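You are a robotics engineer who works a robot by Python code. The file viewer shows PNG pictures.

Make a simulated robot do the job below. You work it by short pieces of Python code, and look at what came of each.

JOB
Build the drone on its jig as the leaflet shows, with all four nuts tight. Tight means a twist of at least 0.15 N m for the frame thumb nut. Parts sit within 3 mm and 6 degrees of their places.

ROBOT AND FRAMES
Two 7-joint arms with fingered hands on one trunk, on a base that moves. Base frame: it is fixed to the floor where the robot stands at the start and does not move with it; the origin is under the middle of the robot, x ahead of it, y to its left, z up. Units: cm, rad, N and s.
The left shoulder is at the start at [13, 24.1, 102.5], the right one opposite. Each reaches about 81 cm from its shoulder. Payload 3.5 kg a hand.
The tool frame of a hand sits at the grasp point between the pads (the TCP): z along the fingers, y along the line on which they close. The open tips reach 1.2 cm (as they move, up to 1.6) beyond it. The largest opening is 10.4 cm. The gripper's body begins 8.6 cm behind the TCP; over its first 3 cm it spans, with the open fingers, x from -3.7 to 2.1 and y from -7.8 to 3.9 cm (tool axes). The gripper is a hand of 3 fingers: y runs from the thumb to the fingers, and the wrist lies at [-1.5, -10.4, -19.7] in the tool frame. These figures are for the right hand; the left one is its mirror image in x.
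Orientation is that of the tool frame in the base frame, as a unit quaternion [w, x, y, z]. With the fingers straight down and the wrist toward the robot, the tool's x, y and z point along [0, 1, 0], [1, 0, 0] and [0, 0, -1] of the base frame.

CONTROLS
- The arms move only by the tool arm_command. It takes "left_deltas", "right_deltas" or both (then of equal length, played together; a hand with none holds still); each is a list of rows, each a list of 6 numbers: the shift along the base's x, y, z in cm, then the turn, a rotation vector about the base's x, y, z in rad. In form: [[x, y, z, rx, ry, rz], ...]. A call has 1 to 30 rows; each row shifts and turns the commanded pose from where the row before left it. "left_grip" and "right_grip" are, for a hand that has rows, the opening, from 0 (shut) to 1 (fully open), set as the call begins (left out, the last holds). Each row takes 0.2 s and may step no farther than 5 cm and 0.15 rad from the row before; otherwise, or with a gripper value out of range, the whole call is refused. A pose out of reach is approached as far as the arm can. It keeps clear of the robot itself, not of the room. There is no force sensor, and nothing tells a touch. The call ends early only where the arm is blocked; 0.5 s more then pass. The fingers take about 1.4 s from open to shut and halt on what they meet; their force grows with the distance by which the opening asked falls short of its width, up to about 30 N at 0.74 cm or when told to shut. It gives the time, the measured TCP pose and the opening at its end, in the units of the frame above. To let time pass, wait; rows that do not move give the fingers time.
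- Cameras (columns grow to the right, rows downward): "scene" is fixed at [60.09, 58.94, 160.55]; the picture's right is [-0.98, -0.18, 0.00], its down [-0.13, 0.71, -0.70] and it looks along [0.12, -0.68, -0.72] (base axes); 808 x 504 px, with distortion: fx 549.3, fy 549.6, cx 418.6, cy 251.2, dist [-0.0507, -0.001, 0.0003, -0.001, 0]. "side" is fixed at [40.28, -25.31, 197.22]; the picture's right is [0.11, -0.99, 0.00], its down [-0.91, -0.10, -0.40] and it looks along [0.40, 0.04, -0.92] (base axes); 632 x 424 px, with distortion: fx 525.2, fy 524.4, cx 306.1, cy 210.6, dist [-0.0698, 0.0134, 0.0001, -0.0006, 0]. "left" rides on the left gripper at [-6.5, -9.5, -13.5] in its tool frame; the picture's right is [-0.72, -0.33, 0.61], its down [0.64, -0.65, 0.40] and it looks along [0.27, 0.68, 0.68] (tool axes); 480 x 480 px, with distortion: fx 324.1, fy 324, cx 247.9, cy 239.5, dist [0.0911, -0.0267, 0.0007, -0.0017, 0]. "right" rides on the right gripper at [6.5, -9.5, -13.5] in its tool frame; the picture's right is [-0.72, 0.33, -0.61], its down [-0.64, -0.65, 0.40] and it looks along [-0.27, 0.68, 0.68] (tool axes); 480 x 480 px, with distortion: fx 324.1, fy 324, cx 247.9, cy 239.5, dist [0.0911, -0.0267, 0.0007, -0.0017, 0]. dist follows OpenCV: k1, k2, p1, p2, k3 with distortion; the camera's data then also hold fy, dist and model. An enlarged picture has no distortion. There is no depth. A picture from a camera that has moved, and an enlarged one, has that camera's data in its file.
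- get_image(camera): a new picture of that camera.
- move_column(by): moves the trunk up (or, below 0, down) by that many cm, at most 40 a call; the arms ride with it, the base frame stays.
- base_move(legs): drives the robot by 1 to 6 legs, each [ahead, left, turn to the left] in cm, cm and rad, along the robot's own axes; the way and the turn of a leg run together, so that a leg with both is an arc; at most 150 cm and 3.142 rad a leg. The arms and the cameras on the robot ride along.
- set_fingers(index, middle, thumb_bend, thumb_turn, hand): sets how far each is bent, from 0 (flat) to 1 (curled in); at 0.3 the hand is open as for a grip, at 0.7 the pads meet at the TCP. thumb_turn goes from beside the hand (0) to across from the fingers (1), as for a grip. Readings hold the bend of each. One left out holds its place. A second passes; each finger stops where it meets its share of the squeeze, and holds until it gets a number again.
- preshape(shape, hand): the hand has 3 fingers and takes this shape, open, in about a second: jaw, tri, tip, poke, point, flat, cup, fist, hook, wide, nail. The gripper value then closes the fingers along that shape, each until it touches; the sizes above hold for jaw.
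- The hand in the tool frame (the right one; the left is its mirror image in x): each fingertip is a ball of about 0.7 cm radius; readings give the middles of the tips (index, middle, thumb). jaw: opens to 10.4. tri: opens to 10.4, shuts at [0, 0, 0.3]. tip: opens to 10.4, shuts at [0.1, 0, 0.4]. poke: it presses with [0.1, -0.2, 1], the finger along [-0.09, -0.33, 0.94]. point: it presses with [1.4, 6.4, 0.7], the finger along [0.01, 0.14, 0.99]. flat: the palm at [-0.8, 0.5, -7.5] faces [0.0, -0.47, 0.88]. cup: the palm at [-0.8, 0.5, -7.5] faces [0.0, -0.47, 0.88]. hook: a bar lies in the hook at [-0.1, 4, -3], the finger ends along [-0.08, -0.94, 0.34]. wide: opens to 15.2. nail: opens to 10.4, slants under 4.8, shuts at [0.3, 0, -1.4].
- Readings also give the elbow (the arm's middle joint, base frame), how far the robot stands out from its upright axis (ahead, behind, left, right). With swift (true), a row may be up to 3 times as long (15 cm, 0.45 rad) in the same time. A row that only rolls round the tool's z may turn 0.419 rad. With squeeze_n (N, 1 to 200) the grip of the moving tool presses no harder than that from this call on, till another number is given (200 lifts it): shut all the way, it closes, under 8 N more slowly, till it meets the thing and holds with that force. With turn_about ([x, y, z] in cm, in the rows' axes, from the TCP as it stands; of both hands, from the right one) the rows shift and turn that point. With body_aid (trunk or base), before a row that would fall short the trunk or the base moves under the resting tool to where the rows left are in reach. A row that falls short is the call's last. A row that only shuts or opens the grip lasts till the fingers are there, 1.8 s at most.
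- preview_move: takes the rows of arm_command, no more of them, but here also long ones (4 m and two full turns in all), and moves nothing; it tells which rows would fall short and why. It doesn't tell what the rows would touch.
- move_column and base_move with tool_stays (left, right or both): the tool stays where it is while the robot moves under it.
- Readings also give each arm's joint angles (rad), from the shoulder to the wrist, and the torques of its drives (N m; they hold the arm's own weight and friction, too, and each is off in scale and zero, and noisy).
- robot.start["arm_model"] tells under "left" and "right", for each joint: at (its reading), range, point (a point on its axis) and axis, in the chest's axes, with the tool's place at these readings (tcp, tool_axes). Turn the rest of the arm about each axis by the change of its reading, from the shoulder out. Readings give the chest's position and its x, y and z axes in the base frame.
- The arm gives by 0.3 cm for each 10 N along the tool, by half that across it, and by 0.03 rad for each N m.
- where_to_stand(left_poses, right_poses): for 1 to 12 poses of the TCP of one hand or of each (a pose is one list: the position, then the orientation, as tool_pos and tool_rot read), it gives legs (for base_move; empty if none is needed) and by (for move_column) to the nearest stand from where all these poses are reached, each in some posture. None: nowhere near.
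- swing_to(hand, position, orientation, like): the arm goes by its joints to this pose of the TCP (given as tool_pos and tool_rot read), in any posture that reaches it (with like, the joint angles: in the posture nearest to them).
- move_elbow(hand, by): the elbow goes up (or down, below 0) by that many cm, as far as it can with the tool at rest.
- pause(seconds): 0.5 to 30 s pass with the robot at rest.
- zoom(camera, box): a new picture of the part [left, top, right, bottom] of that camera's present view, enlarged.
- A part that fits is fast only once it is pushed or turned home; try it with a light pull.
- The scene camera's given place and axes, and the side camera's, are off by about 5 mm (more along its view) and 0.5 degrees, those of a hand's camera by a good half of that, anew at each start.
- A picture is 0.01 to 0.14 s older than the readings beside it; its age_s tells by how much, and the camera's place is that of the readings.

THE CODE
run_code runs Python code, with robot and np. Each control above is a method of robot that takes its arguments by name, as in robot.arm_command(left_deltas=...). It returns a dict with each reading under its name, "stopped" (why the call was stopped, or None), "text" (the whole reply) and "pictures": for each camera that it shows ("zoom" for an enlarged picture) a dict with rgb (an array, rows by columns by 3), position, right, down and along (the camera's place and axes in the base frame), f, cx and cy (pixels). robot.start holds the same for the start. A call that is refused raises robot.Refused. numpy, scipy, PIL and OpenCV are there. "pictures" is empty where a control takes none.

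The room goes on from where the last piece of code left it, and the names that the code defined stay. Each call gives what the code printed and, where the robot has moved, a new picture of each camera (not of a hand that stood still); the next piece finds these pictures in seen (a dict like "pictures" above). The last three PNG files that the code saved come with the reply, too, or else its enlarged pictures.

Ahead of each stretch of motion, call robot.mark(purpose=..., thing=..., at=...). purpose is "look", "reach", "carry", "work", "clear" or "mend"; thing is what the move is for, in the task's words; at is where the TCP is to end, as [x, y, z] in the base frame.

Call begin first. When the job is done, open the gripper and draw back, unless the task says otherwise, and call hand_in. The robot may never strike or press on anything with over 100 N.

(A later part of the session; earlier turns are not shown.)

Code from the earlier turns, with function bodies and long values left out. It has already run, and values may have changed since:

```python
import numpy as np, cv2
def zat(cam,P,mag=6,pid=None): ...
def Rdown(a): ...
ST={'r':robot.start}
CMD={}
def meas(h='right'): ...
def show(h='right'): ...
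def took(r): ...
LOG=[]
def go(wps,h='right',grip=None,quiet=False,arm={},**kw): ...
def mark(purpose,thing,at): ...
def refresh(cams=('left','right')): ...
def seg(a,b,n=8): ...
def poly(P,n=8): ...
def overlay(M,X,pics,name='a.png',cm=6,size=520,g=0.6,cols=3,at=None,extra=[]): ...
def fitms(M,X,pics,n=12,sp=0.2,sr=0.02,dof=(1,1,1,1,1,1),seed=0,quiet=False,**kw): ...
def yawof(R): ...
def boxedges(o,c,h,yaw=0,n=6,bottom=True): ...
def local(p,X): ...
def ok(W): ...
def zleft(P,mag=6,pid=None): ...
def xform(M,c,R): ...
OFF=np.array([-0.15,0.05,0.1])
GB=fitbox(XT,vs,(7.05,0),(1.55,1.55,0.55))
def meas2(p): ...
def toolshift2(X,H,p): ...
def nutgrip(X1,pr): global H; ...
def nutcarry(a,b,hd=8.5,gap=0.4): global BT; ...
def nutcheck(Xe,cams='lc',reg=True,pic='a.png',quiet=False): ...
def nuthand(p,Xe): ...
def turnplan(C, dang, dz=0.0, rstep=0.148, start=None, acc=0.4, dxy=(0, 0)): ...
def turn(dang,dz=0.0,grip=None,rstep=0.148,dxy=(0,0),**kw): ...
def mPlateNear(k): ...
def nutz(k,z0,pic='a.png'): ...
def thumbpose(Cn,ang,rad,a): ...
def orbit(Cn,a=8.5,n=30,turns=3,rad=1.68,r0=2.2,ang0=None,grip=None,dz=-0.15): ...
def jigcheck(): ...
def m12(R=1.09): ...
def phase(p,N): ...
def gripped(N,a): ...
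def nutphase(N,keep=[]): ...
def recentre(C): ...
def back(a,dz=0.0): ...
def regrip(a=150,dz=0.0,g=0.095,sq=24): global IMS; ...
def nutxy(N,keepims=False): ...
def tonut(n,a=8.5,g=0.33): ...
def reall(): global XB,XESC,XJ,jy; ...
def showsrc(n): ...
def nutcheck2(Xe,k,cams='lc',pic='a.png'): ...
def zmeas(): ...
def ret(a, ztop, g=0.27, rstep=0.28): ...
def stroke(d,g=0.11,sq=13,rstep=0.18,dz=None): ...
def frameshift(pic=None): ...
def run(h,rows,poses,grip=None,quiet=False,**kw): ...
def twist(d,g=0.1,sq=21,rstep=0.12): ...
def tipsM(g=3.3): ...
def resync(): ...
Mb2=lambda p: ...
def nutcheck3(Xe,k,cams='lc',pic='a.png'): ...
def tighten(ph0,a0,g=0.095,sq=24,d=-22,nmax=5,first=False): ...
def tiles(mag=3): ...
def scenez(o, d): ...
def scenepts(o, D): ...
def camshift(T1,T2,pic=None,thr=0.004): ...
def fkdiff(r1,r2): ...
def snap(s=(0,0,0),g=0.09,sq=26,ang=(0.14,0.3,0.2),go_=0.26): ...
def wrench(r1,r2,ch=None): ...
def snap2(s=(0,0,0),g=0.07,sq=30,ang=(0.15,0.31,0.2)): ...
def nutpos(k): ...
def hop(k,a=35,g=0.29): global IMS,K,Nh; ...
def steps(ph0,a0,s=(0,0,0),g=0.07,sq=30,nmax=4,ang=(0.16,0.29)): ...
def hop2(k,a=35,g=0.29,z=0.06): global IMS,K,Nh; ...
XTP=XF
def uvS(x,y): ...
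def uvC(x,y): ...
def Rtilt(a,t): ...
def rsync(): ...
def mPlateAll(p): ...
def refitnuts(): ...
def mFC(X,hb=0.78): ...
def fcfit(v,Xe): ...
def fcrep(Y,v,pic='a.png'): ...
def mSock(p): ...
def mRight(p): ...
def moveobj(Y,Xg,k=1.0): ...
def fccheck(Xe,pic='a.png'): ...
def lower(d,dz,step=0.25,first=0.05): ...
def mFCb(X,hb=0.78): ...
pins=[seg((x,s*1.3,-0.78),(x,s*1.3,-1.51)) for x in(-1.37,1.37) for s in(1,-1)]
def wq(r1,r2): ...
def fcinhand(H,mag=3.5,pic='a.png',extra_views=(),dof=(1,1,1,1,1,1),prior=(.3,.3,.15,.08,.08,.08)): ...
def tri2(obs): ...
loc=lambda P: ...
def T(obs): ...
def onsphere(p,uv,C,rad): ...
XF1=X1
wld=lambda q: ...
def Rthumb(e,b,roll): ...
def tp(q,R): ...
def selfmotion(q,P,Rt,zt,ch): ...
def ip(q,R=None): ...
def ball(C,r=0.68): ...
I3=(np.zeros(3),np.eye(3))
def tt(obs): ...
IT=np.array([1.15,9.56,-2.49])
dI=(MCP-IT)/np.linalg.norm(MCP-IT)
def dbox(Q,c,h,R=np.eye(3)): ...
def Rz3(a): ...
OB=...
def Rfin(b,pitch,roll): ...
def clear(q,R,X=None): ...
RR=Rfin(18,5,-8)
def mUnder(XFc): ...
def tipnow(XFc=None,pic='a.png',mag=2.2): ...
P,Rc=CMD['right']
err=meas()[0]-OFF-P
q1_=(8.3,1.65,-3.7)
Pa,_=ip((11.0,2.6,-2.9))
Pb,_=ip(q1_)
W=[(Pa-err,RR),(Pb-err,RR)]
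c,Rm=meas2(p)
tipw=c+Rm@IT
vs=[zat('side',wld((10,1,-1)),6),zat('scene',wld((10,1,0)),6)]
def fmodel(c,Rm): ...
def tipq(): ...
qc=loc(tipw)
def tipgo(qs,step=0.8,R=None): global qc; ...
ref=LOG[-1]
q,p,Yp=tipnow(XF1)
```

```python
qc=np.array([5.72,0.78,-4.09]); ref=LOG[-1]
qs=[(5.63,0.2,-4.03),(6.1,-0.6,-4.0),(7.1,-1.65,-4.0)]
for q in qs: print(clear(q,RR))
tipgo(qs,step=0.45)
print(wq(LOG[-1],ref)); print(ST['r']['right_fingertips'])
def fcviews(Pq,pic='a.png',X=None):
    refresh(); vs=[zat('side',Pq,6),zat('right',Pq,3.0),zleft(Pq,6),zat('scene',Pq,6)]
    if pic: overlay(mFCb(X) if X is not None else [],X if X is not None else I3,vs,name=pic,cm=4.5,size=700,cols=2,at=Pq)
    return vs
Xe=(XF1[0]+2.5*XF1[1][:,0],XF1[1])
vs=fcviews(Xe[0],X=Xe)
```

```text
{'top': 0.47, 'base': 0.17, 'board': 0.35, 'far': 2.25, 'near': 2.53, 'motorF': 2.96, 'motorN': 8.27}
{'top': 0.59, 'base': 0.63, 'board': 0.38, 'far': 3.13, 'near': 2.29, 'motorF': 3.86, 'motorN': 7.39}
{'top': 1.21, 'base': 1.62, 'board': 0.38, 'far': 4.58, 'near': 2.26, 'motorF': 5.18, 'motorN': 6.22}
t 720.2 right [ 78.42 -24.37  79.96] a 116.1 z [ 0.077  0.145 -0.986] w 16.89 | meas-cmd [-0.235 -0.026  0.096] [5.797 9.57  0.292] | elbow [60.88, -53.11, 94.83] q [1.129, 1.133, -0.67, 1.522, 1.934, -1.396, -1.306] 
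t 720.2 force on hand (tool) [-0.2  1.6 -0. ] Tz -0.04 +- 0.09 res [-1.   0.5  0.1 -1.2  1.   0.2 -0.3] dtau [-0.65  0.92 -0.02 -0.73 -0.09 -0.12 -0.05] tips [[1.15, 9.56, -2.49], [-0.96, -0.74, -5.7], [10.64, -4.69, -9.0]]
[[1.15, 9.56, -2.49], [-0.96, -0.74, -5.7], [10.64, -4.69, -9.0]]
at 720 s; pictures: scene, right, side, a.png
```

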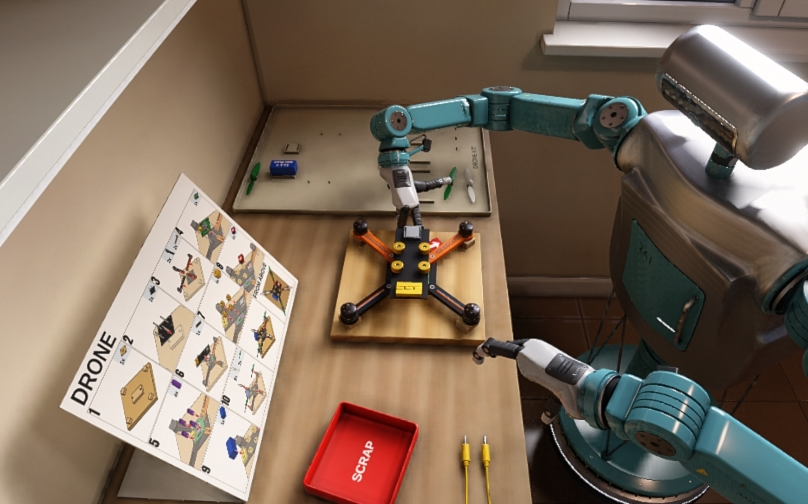

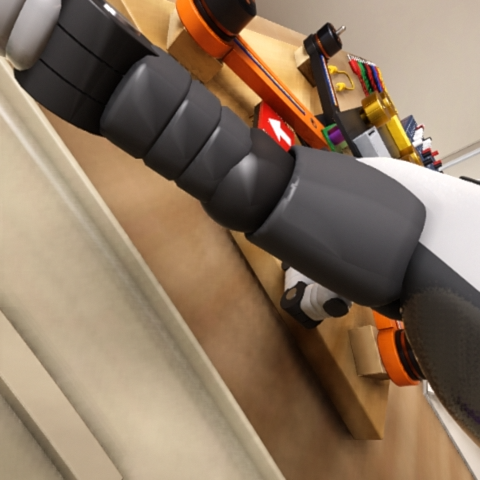

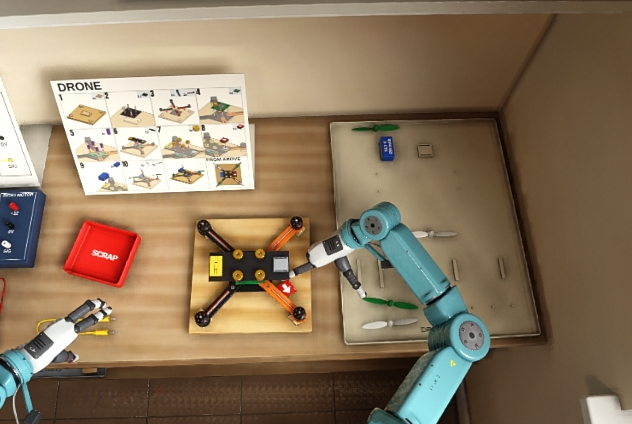

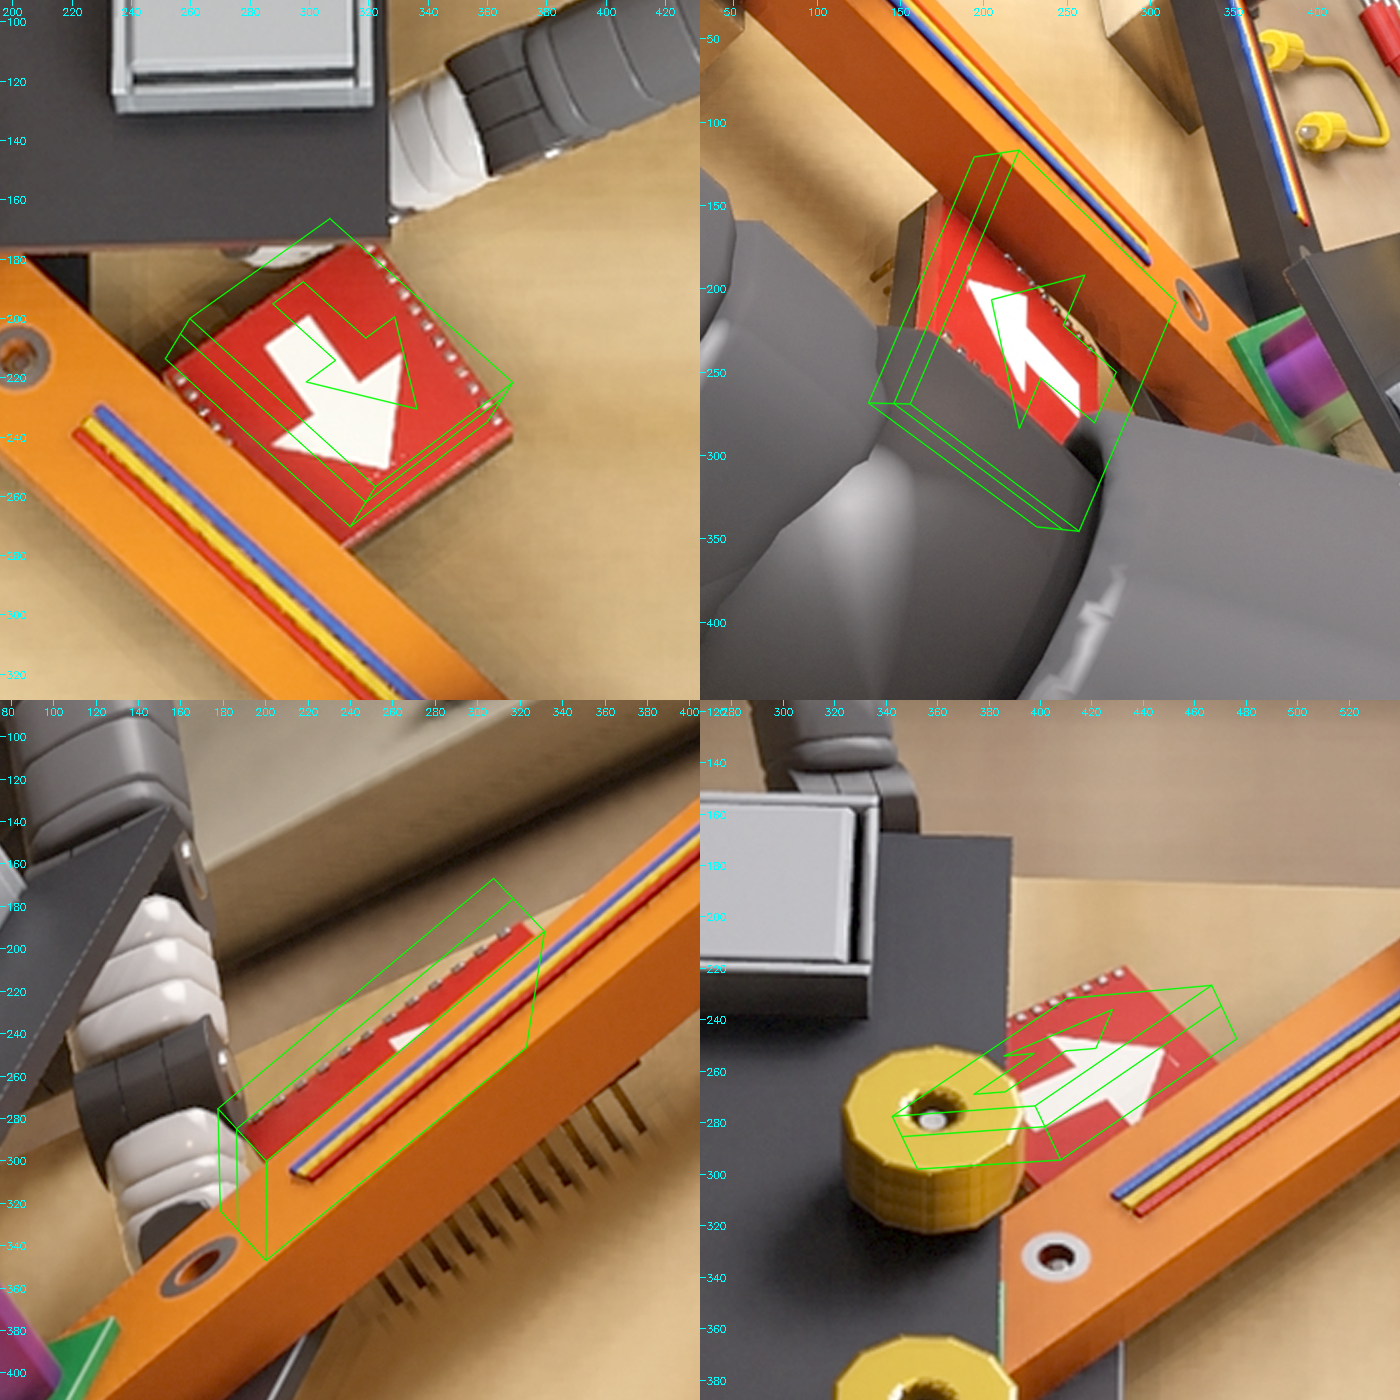

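```python
def Xflat(u_,v_,ang,z=-3.58): return (wld((u_,v_,z)),XTP[1]@Rz3(ang))
def show_fc(X):
    Rl=XTP[1].T@X[1]; print('FC in frame',loc(X[0]),'arrow angle',np.degrees(np.arctan2(Rl[1,0],Rl[0,0])).round(1),'z axis',Rl[:,2])
X0=Xflat(7.9,-4.1,-54)
X2=fitms(mFCb(X0),X0,[vs[0],vs[3],vs[2]],n=40,sp=0.25,sr=0.08,dof=(1,1,1,0,0,1),rng=(0.25,0.12,0.06,0.04),prior=(.5,.5,.2,.05,.05,.2))
show_fc(X2)
overlay(mFCb(X2),X2,vs,name='a.png',cm=4.5,size=700,cols=2,extra=[(pins,X2)])
```

```text
fit [ 70.572 -17.768  83.515] yaw -138.18 z [ 0.001 -0.     1.   ] inl [(89, 106), (75, 90), (44, 57)] sd [0.008 0.009 0.009 0.005]
FC in frame [ 8.013 -4.407 -3.586] arrow angle -56.3 z axis [ 0. -0.  1.]
at 720 s; pictures: a.png
```

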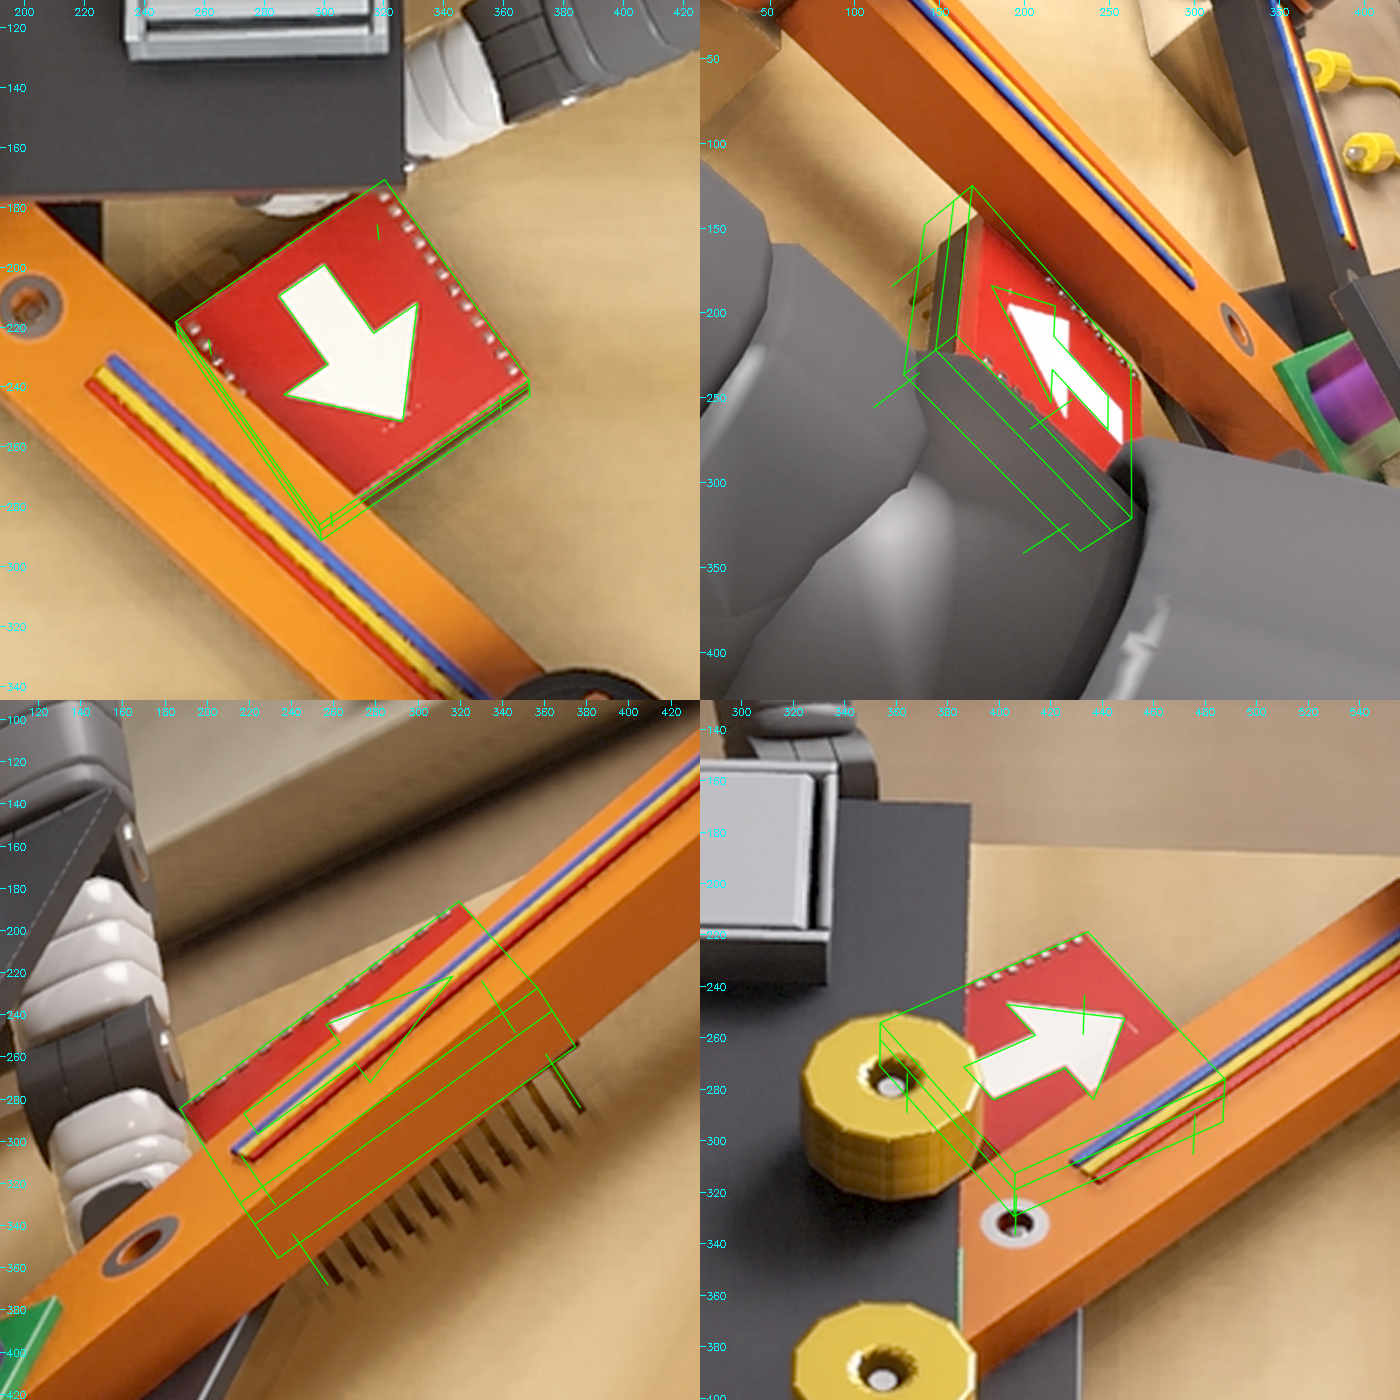

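```python
XF2=X2
def pushsim(x0,path,mu,cc,r=0.8,ds=0.03):
    x=np.array(x0,float); path=np.array(path,float); tr=[]
    pts=np.vstack([np.linspace(a,b,max(2,int(np.linalg.norm(b-a)/ds)),endpoint=False) for a,b in zip(path[:-1],path[1:])]+[path[-1:]])
    for p0,p1 in zip(pts[:-1],pts[1:]):
        c_,s_=np.cos(x[2]),np.sin(x[2]); Rr=np.array([[c_,-s_],[s_,c_]]); q=Rr.T@(p1-x[:2]); cp=np.clip(q,-1.6,1.6); d=cp-q; dn=np.linalg.norm(d)
        if dn>=r or dn<1e-6: continue
        n=d/dn; t=np.array([-n[1],n[0]]); pen=r-dn; v=Rr.T@(p1-p0); v=pen*n+(v@t)*t*min(1,pen/max(v@n,1e-9) if v@n>0 else 0)
        k=np.array([-cp[1],cp[0]]); A=np.eye(2)+np.outer(k,k)/cc**2; f=np.linalg.solve(A,v)
        if abs(f@t)>mu*(f@n):
            f=n+np.sign(f@t)*mu*t; den=(A@f)@n
            if den<=1e-3: continue
            f=f*pen/den
        x[:2]+=Rr@f; x[2]+=(k@f)/cc**2
    return np.array([x[0],x[1],np.degrees(x[2])])
JAW=[]
def chain(ps,rs,n=4):
    o=[]
    for (a,b,ra,rb) in zip(ps[:-1],ps[1:],rs[:-1],rs[1:]): o+=[(np.array(a)*(1-f)+np.array(b)*f,ra*(1-f)+rb*f) for f in np.linspace(0,1,n)]
    return o
JAW=chain([(.6,3,.4),(.8,3.7,-1.05),(1,4.1,-3.65),(1.25,2.95,-7.8)],[.68,.85,1.0,1.1])+chain([(-1.15,3,.4),(-1.15,4.1,-.85),(-1.15,5,-3.5),(-1.15,3.3,-7.9)],[.68,.85,1.0,1.1])+chain([(0,-2.96,.3),(0,-4.3,-1.8),(0,-5.2,-5.2),(0,-5,-8)],[.74,1.0,1.3,1.8])
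JP=np.array([s for s,r_ in JAW]); JR=np.array([r_ for s,r_ in JAW])
OB['sock']=((7.02,0,.4),(1.6,1.6,.4),np.eye(3)); OB['shaftN']=((10.6,-10.6,-0.4),(.25,.25,.6),np.eye(3))
def gripclear(u_,v_,ang,k):
    th=ang+90*k; a=yawof(XTP[1])+th; R=XTP[1].T@Rdown(a); Q=np.array([u_,v_,-3.97])+(JP-[-0.2,0,0.36])@R.T
    o={kk:float((dbox(Q,np.array(c_),np.array(h_),R_)-JR).min().round(2)) for kk,(c_,h_,R_) in OB.items() if kk!='board'}
    kk=min(o,key=o.get); return o[kk],kk,round((a+180)%360-180)
def bestgrip(x):
    g=[gripclear(*x,k) for k in range(4)]; g=[g_ for g_ in g if -95<g_[2]<140]; return max(g)
x0=(8.01,-4.41,np.radians(-56.3))
for name,path in {'A':[(7.1,-1.65),(5.7,-2.5),(5.6,-3.1),(7.6,-5.1),(9.6,-4.6)],'B':[(7.1,-1.65),(5.7,-2.5),(5.6,-3.1),(7.2,-4.7),(8.2,-5.0),(9.8,-4.2)],'C':[(7.1,-1.65),(5.7,-2.5),(5.6,-3.1),(7.9,-5.45),(8.7,-5.7),(10.0,-4.8)],'D':[(7.1,-1.65),(5.7,-2.5),(5.6,-3.1),(8.4,-5.95),(9.2,-6.2),(10.2,-5.0)]}.items():
    for mu in (0.4,0.7,1.1):
        o=[pushsim(x0,path,mu,cc) for cc in(1.45,1.85)]; print(name,mu,[(x.round(1).tolist(),bestgrip(x)) for x in o])
```

```text
A 0.4 [([11.8, -5.5, -31.0], (-0.96, 'motorN', -23)), ([11.6, -5.9, -35.8], (-1.1, 'near', -28))]
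A 0.7 [([12.1, -5.2, -33.9], (-0.72, 'near', -26)), ([11.9, -5.6, -39.2], (-0.77, 'near', -31))]
A 1.1 [([12.1, -5.2, -34.6], (-0.71, 'near', -26)), ([12.1, -5.4, -42.1], (-0.77, 'top', 56))]
B 0.4 [([11.8, -5.5, -34.9], (-0.77, 'near', -27)), ([11.6, -5.8, -38.3], (-1.11, 'top', 60))]
B 0.7 [([12.0, -5.2, -38.5], (-0.77, 'near', -30)), ([11.8, -5.6, -41.5], (-0.81, 'near', -33))]
B 1.1 [([12.3, -5.1, -44.1], (-0.59, 'near', -36)), ([12.1, -5.4, -46.4], (-0.77, 'near', -38))]
C 0.4 [([12.3, -5.4, -19.1], (-1.11, 'top', 79)), ([12.1, -5.9, -26.2], (-1.11, 'top', 72))]
C 0.7 [([12.5, -5.1, -22.5], (-1.11, 'top', 76)), ([12.3, -5.7, -29.5], (-1.11, 'top', 69))]
C 1.1 [([12.5, -5.0, -23.9], (-1.11, 'top', 74)), ([12.5, -5.4, -34.3], (-0.92, 'top', 64))]
D 0.4 [([12.6, -5.4, -9.3], (-0.02, 'top', -91)), ([12.4, -6.0, -17.7], (-0.73, 'top', 80))]
D 0.7 [([12.7, -5.0, -12.7], (-1.03, 'motorN', -5)), ([12.5, -5.8, -20.6], (-1.11, 'top', 78))]
D 1.1 [([12.7, -4.9, -14.8], (-1.04, 'motorN', -7)), ([12.6, -5.6, -25.2], (-1.11, 'top', 73))]
at 720 s; pictures: none, as the robot has not moved
```

```python
qc=tipq(); print(qc)
for q in [(7.05,-1.5,-3.6),(7.3,-1.6,-3.0),(7.55,-2.2,-2.7),(7.6,-3.3,-2.68),(7.55,-4.55,-2.7),(7.55,-4.55,-2.95),(9,-3.9,-2.95),(11.2,-2.6,-2.95)]: print(q,clear(q,RR,XF2))
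for x in [(11.7,-2.5,-56),(11.7,-1,-56),(11.7,0,-56),(11.9,1,-56),(11.7,-2.5,-70),(11.7,-1.5,-70),(11.7,-2.5,-90),(11.7,-2.5,-30),(11.7,-1,-30),(11.7,-2.5,-45),(11.7,-3.5,-45),(11.7,-1,-80),(11.7,-1,-15)]:
    print(x,[gripclear(*x,k) for k in range(4)])
```

```text
[ 7.139 -1.544 -4.043]
(7.05, -1.5, -3.6) {'top': 0.9, 'base': 1.57, 'board': 0.78, 'far': 4.42, 'near': 2.29, 'motorF': 5.02, 'motorN': 6.38, 'sock': 1.23, 'shaftN': 8.51, 'fc': 0.36, 'at': 18}
(7.3, -1.6, -3.0) {'top': 0.67, 'base': 1.88, 'board': 1.38, 'far': 4.66, 'near': 2.4, 'motorF': 5.21, 'motorN': 6.27, 'sock': 1.01, 'shaftN': 8.37, 'fc': 0.59, 'at': 0}
(7.55, -2.2, -2.7) {'top': 0.55, 'base': 2.2, 'board': 1.68, 'far': 5.26, 'near': 2.15, 'motorF': 5.86, 'motorN': 5.67, 'sock': 0.92, 'shaftN': 7.71, 'fc': 0.33, 'at': 0}
(7.6, -3.3, -2.68) {'top': 0.56, 'base': 2.26, 'board': 1.7, 'far': 6.08, 'near': 1.41, 'motorF': 6.9, 'motorN': 4.59, 'sock': 1.32, 'shaftN': 6.63, 'fc': 0.23, 'at': 0}
(7.55, -4.55, -2.7) {'top': 0.82, 'base': 2.2, 'board': 1.68, 'far': 6.93, 'near': 0.49, 'motorF': 8.06, 'motorN': 3.35, 'sock': 2.22, 'shaftN': 5.42, 'fc': 0.21, 'at': 0}
(7.55, -4.55, -2.95) {'top': 0.99, 'base': 2.14, 'board': 1.43, 'far': 6.93, 'near': 0.49, 'motorF': 8.06, 'motorN': 3.33, 'sock': 2.27, 'shaftN': 5.44, 'fc': -0.04, 'at': 0}
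(9, -3.9, -2.95) {'top': 1.43, 'base': 3.56, 'board': 1.43, 'far': 7.49, 'near': 1.98, 'motorF': 8.01, 'motorN': 3.7, 'sock': 2.36, 'shaftN': 5.86, 'fc': -0.04, 'at': 0}
(11.2, -2.6, -2.95) {'top': 2.9, 'base': 5.75, 'board': 1.43, 'far': 8.13, 'near': 4.45, 'motorF': 8.18, 'motorN': 4.95, 'sock': 3.36, 'shaftN': 7.26, 'fc': 1.47, 'at': 0}
(11.7, -2.5, -56) [(-0.69, 'sock', -138), (0.55, 'top', -48), (-1.04, 'sock', 42), (0.21, 'top', 132)]
(11.7, -1, -56) [(-0.64, 'top', -138), (-0.7, 'top', -48), (-0.96, 'top', 42), (-1.11, 'top', 132)]
(11.7, 0, -56) [(-0.22, 'top', -138), (-0.75, 'top', -48), (-0.96, 'top', 42), (-1.11, 'top', 132)]
(11.9, 1, -56) [(0.7, 'top', -138), (-1.22, 'sock', -48), (-0.57, 'top', 42), (-1.11, 'top', 132)]
(11.7, -2.5, -70) [(0.28, 'top', -152), (-0.4, 'top', -62), (-0.63, 'top', 28), (-0.98, 'top', 118)]
(11.7, -1.5, -70) [(0.28, 'top', -152), (-0.75, 'top', -62), (-0.63, 'top', 28), (-1.11, 'top', 118)]
(11.7, -2.5, -90) [(-0.02, 'motorN', -172), (-0.75, 'top', -82), (0.32, 'motorN', 8), (-1.11, 'top', 98)]
(11.7, -2.5, -30) [(-1.54, 'sock', -112), (0.59, 'near', -22), (-1.11, 'top', 68), (0.41, 'near', 158)]
(11.7, -1, -30) [(-1.18, 'sock', -112), (0.59, 'top', -22), (-1.11, 'top', 68), (0.52, 'top', 158)]
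(11.7, -2.5, -45) [(-1.45, 'sock', -127), (0.51, 'near', -37), (-1.04, 'sock', 53), (0.49, 'near', 143)]
(11.7, -3.5, -45) [(-1.45, 'sock', -127), (0.01, 'near', -37), (-1.04, 'sock', 53), (-0.1, 'near', 143)]
(11.7, -1, -80) [(1.16, 'top', -162), (-1.14, 'sock', -72), (0.0, 'top', 18), (-1.11, 'top', 108)]
(11.7, -1, -15) [(-1.54, 'sock', -97), (1.51, 'top', -7), (-1.11, 'top', 83), (1.3, 'top', 173)]
at 720 s; pictures: none, as the robot has not moved
```

```python
tipgo([(7.15,-1.45,-3.5),(7.45,-1.8,-2.8),(7.7,-3.3,-2.55),(7.83,-4.72,-2.55)],step=1.0)
print(tipq()); qc=tipq(); ref=LOG[-1]
tipgo([(qc[0],qc[1],-2.95)],step=0.3)
print(tipq(),wq(LOG[-1],ref))
```

```text
t 722.0 right [ 75.44 -25.33  81.5 ] a 116.1 z [ 0.077  0.145 -0.986] w 16.89 | meas-cmd [-0.17   0.148  0.141] [5.797 9.57  0.292] | elbow [59.27, -55.94, 96.28] q [1.098, 1.269, -0.682, 1.693, 2.021, -1.323, -1.253] 
[ 7.911 -4.863 -2.421]
t 723.2 right [ 75.47 -25.45  80.94] a 116.1 z [ 0.077  0.148 -0.986] w 16.9 | meas-cmd [-0.14   0.028  0.109] [ 9.684 10.459  0.525] | elbow [59.33, -55.85, 96.18] q [1.082, 1.269, -0.684, 1.689, 2.023, -1.309, -1.269] 
[ 7.802 -4.84  -2.985] t 723.2 force on hand (tool) [ 0.2  0.6 -1.9] Tz -0.14 +- 0.09 res [ 0.1 -1.2  0.4 -1.   0.1 -0.5 -0. ] dtau [-0.63 -0.67 -0.44 -0.48 -0.26 -0.19 -0.11] tips [[1.21, 9.69, -2.5], [-0.96, -0.74, -5.7], [10.64, -4.69, -9.0]]
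at 723 s; pictures: scene, right, side
```

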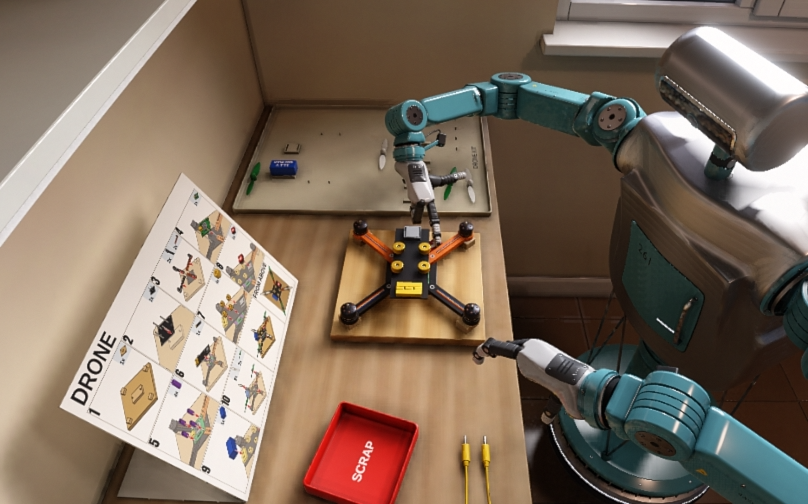

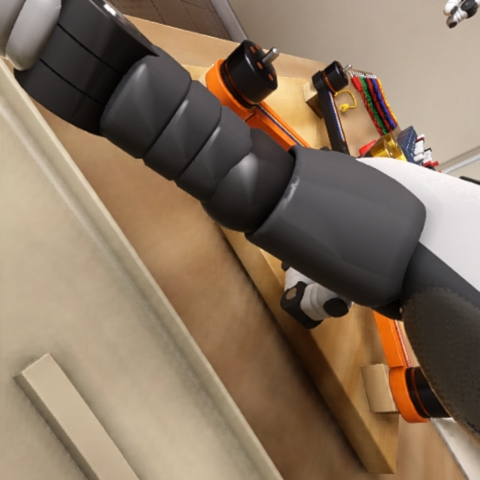

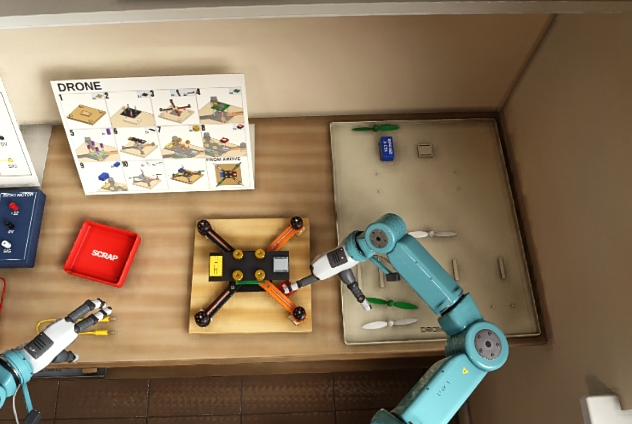

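```python
qc=tipq(); dd=np.array([0.88,0.48,0])
tipgo([qc+2.0*dd+[0,0,-0.03]],step=0.5)
print(tipq(),wq(LOG[-1],ref))
Xe=(XF2[0]+XTP[1]@(1.9*dd),XF2[1]); vs=fcviews(Xe[0],pic=None)
X3_=fitms(mFCb(Xe),Xe,[vs[0],vs[3],vs[2]],n=50,sp=0.35,sr=0.15,dof=(1,1,0,0,0,1),rng=(0.25,0.12,0.06,0.04),prior=(1,1,.2,.05,.05,.4)); show_fc(X3_)
overlay(mFCb(X3_),X3_,[vs[0],vs[3],vs[2]],name='a.png',cm=4.5,size=640,cols=3,extra=[(pins,X3_)])
```

```text
t 724.9 right [ 76.52 -27.13  80.94] a 116.3 z [ 0.081  0.154 -0.985] w 16.93 | meas-cmd [-0.289 -0.046  0.141] [14.783  5.399  2.35 ] | elbow [59.16, -56.26, 96.71] q [1.075, 1.281, -0.668, 1.632, 2.046, -1.344, -1.332] 
[ 9.705 -3.901 -2.987] t 724.9 force on hand (tool) [-0.7  1.8 -3.1] Tz -0.13 +- 0.09 res [ 0.5 -0.8  0.2 -0.3 -0.2 -0.3  0.1] dtau [-1.16 -0.15 -1.14 -0.48 -0.63 -0.43 -0.11] tips [[1.07, 9.53, -2.24], [-0.96, -0.74, -5.7], [10.64, -4.69, -9.0]]
fit [ 71.406 -19.587  83.513] yaw -135.92 z [ 0.001 -0.     1.   ] inl [(95, 121), (64, 79), (74, 87)] sd [0.006 0.006 0.005]
FC in frame [ 9.931 -3.839 -3.586] arrow angle -54.1 z axis [ 0. -0.  1.]
at 725 s; pictures: scene, right, side, a.png
```

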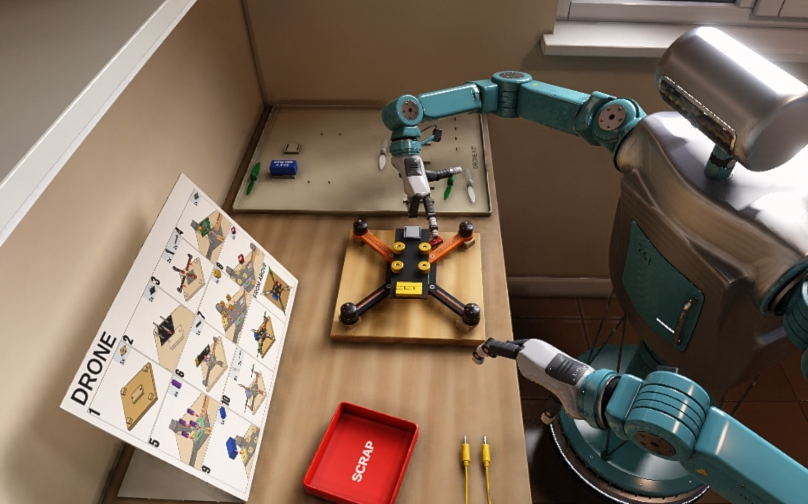

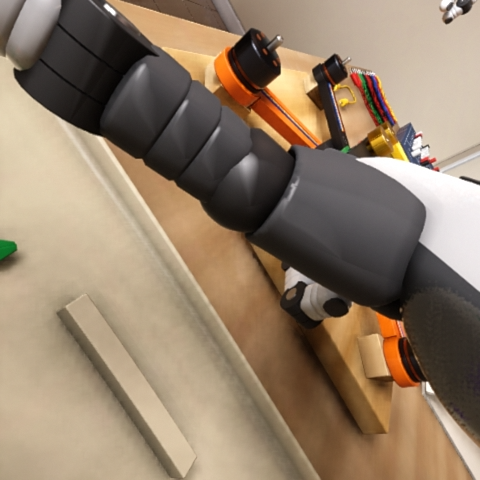

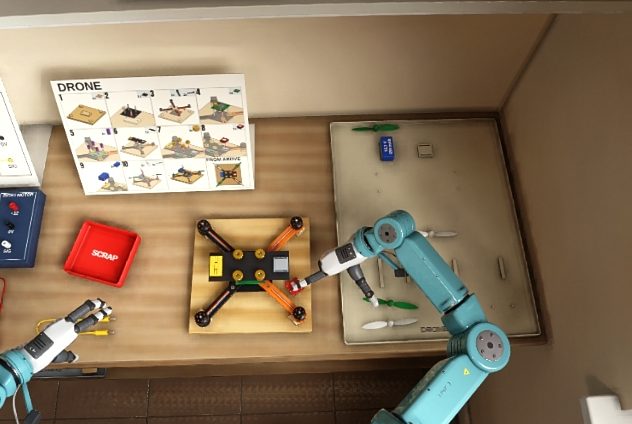

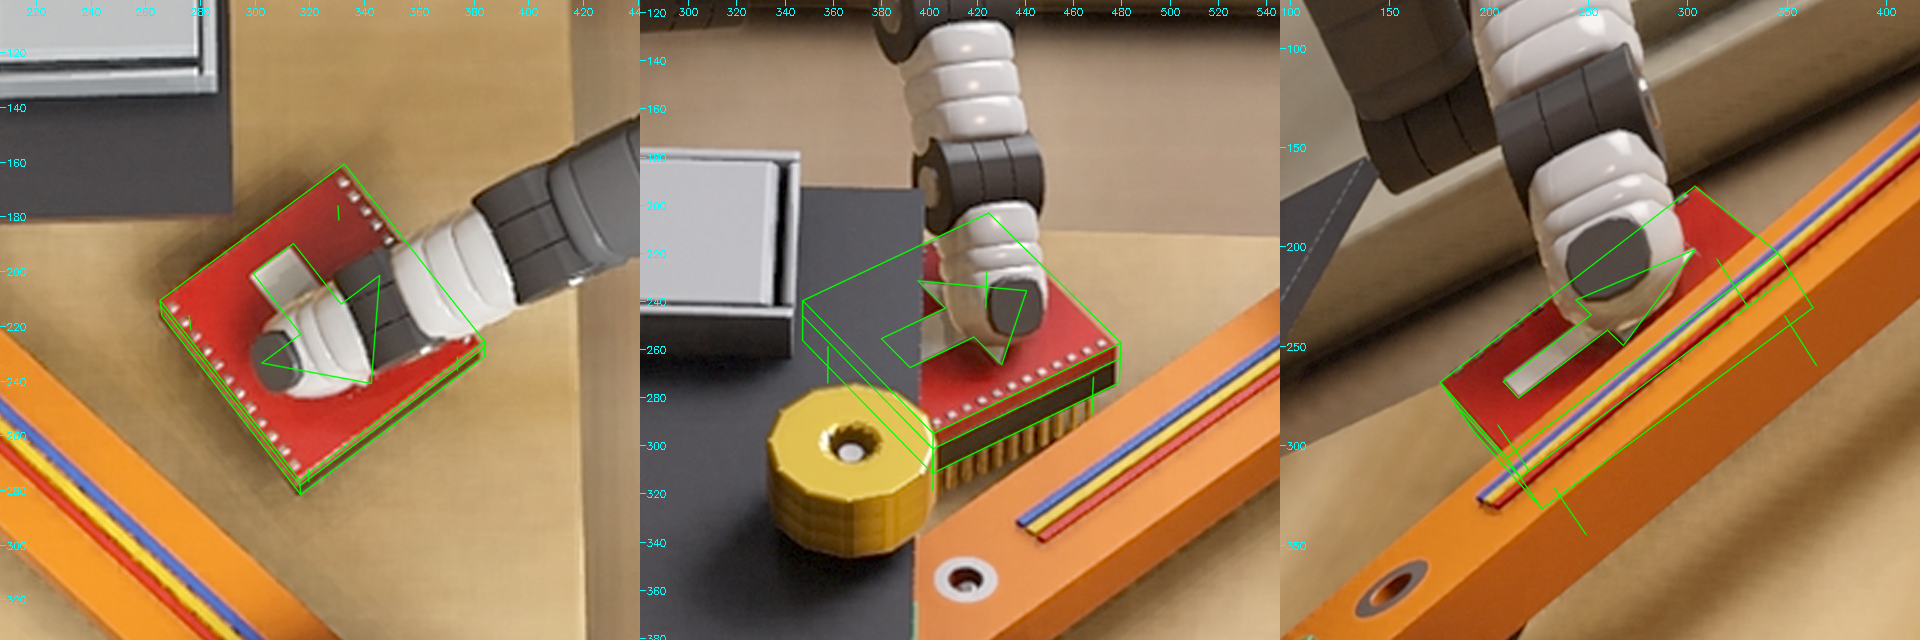

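```python
qc=tipq(); d_=np.array([11.85,-2.45,0])-loc(X3_[0]); d_[2]=0.03
tipgo([qc+d_],step=0.6)
Xe=(X3_[0]+XTP[1]@(d_*[1,1,0]),X3_[1]); vs=fcviews(Xe[0],pic=None)
X4_=fitms(mFCb(Xe),Xe,[vs[0],vs[3],vs[2]],n=50,sp=0.25,sr=0.1,dof=(1,1,0,0,0,1),rng=(0.25,0.12,0.06,0.04),prior=(1,1,.2,.05,.05,.4)); show_fc(X4_)
overlay(mFCb(X4_),X4_,[vs[0],vs[3],vs[2]],name='a.png',cm=4.5,size=640,cols=3,extra=[(pins,X4_)])
x=loc(X4_[0]); ang=yawof(X4_[1])-yawof(XTP[1]); print([gripclear(x[0],x[1],ang,k) for k in range(4)])
```

```text
t 726.9 right [ 78.24 -28.72  80.73] a 116.3 z [ 0.082  0.15  -0.985] w 16.83 | meas-cmd [-0.216  0.067 -0.096] [10.899  4.51   2.118] | elbow [59.57, -55.78, 96.36] q [1.091, 1.264, -0.661, 1.536, 2.046, -1.403, -1.393] 
fit [ 73.115 -21.123  83.511] yaw -136.30 z [ 0.001 -0.     1.   ] inl [(81, 121), (37, 45), (104, 121)] sd [0.006 0.006 0.004]
FC in frame [11.694 -2.365 -3.586] arrow angle -54.4 z axis [ 0. -0.  1.]
[(-0.79, 'sock', -136), (0.53, 'top', -46), (-1.04, 'sock', 44), (0.2, 'top', 134)]
at 727 s; pictures: scene, right, side, a.png
```

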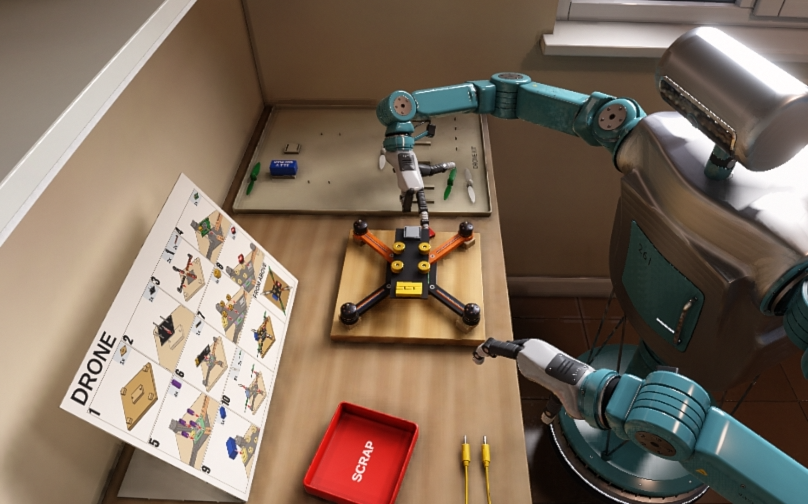

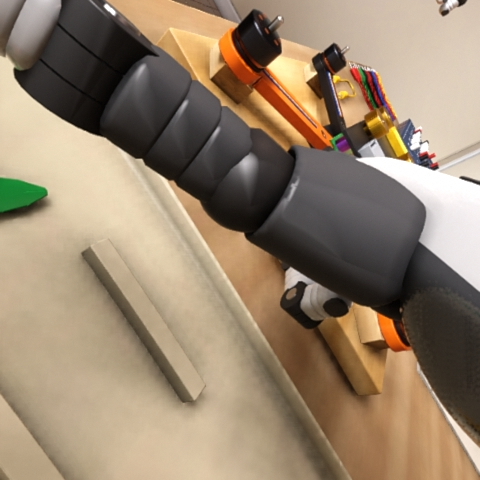

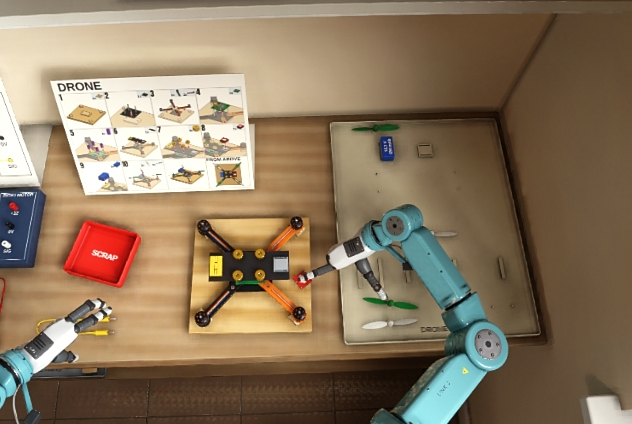

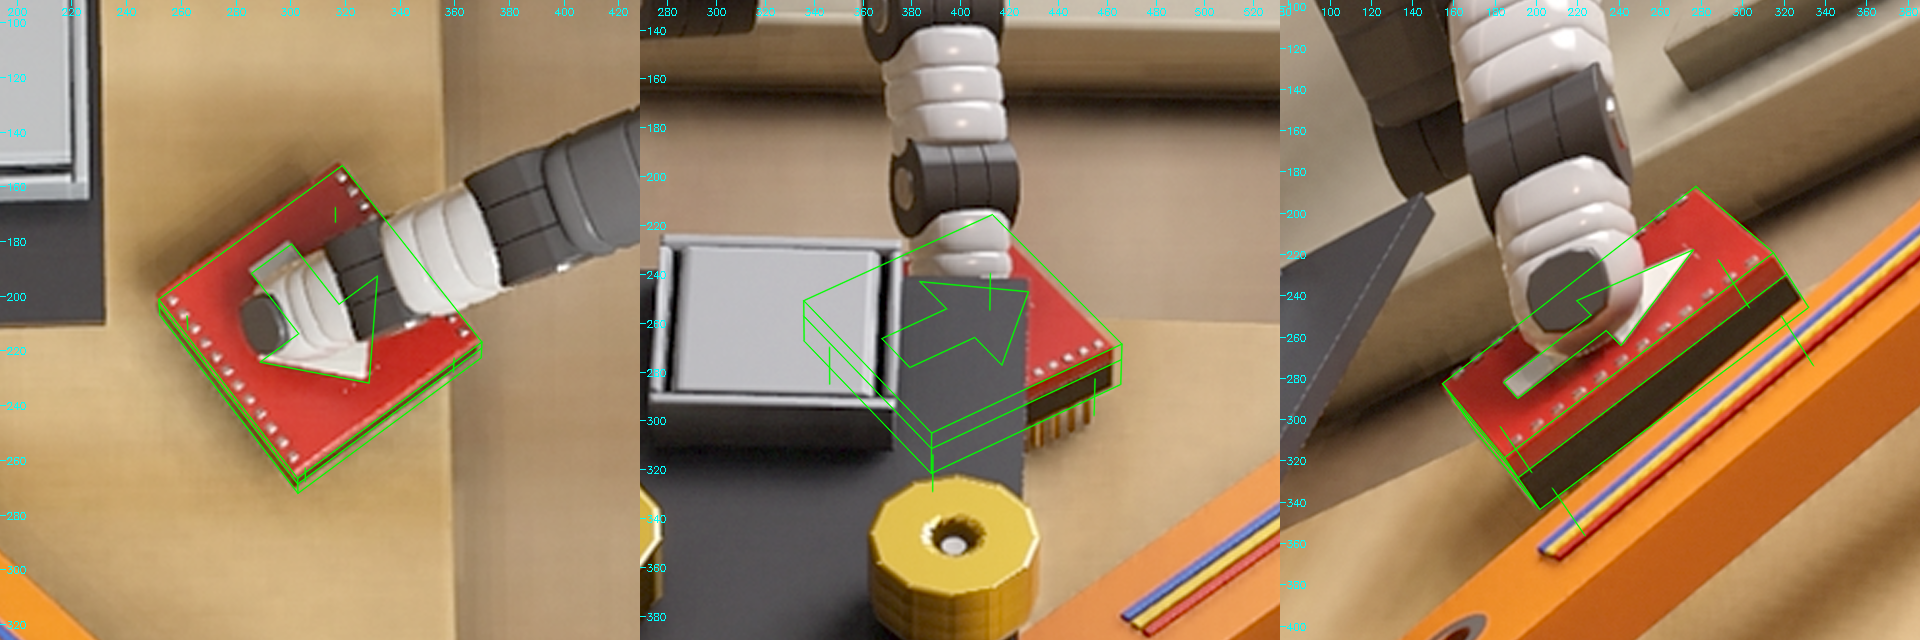

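```python
XF3=X4_
aG=yawof(XF3[1])+90; RG=Rdown(aG); xF=XF3[1][:,0]
Cm=XF3[0]-[0,0,0.39]
Pg=Cm-RG@np.array([-0.2,0,0.36]); print(aG,Pg)
def jawclear(Pt,R):
    Q=loc(Pt)+JP@(XTP[1].T@R).T
    o={kk:float((dbox(Q,np.array(c_),np.array(h_),R_)-JR).min().round(2)) for kk,(c_,h_,R_) in OB.items()}; kk=min(o,key=o.get); return o[kk],kk
off=0.55*xF+0.25*XTP[1][:,0]
for dz in (7,5,4,3,2,1.3): print(dz,jawclear(Pg+off+[0,0,dz],RG))
P,Rc=CMD['right']
W1=[(P+[0,0,1.0],Rc),(P+XTP[1]@[-1.0,0,7.0],Rdown(110))]
W2=[(wld((16,-2,4)),Rdown(60)),(wld((13.5,-2.8,3.8)),Rdown(-10)),(Pg+off+[0,0,6.2],RG),(Pg+off+[0,0,1.5],RG)]
print(ok(W1+W2))
```

```text
-46.30349891720675 [ 73.26  -20.985  83.481]
7 (2.66, 'top')
5 (1.05, 'top')
4 (0.69, 'top')
3 (0.63, 'top')
2 (0.71, 'top')
1.3 (0.87, 'top')
26 rows: every row is in reach
elbow min z 90 max u 66 end [ 65. -39.  90.] min margins [ 1.52  1.05  1.8   0.2   0.84 -0.61  1.01] q end [ 1.3   0.65 -0.77  2.07  0.62 -2.56  1.99]
True
at 727 s; pictures: scene, side
```

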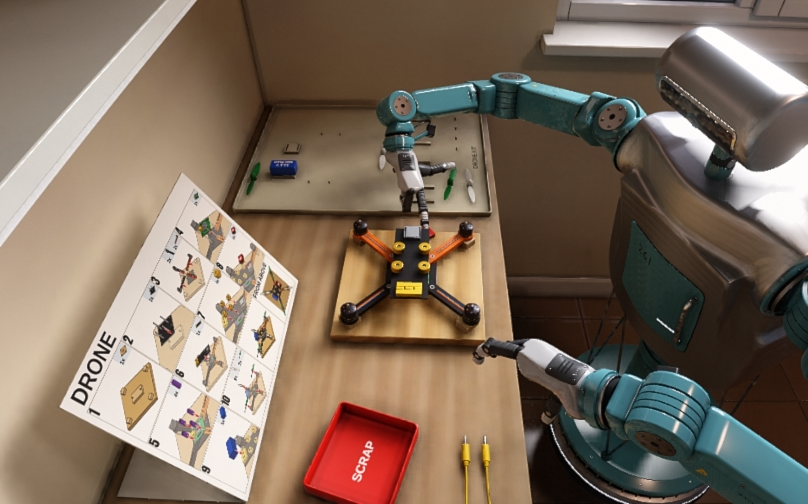

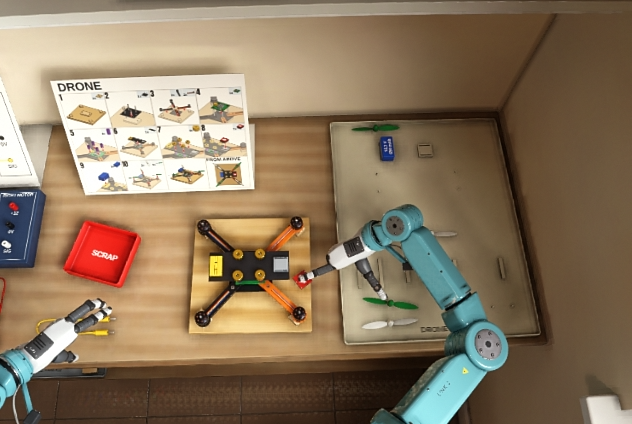

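```python
mark('mend','flight controller',Pg)
go(W1,step=2.0)
r=took(robot.preshape(shape='jaw',hand='right')); print(r['right_fingertips'],r['right_bend'])
r=took(robot.move_elbow(hand='right',by=9)); print(r['right_elbow'],r['stopped'],r['right_fingertips'],r['right_bend']); show()
print(ok(W2))
```

```text
t 728.7 right [ 78.09 -27.73  87.77] a 110.1 z [-0.002  0.01  -1.   ] w 16.86 | meas-cmd [-0.231  0.07  -0.057] [9.844 1.736 2.595] | elbow [62.02, -52.9, 97.87] q [1.36, 1.159, -0.674, 1.499, 1.925, -1.653, -1.038] 
[[0.57, 6.23, 0.07], [-1.0, 5.24, 0.52], [0.67, -6.08, 0.1]] [0.28, 0.35, 0.35, 0.92]
[61.19, -54.39, 106.4] None [[0.61, 5.9, 0.25], [-1.15, 5.91, 0.39], [-0.01, -6.0, 0.23]] [0.3, 0.3, 0.33, 0.97]
t 731.8 right [ 78.22 -27.79  87.58] a 110.1 z [-0.006  0.009 -1.   ] w 9.94 | meas-cmd [-0.101  0.01  -0.247] [9.15  5.673 2.595] | elbow [61.19, -54.39, 106.4] q [2.295, 1.251, -1.962, 1.499, 2.309, -1.339, -1.232] 
25 rows: every row is in reach
elbow min z 97 max u 67 end [ 66. -42.  97.] min margins [ 0.7   1.1   0.67  0.21  0.6  -0.39  0.71] q end [ 1.59  0.8  -1.14  2.06  0.99 -2.35  2.29]
True
at 732 s; pictures: scene, right, side
```

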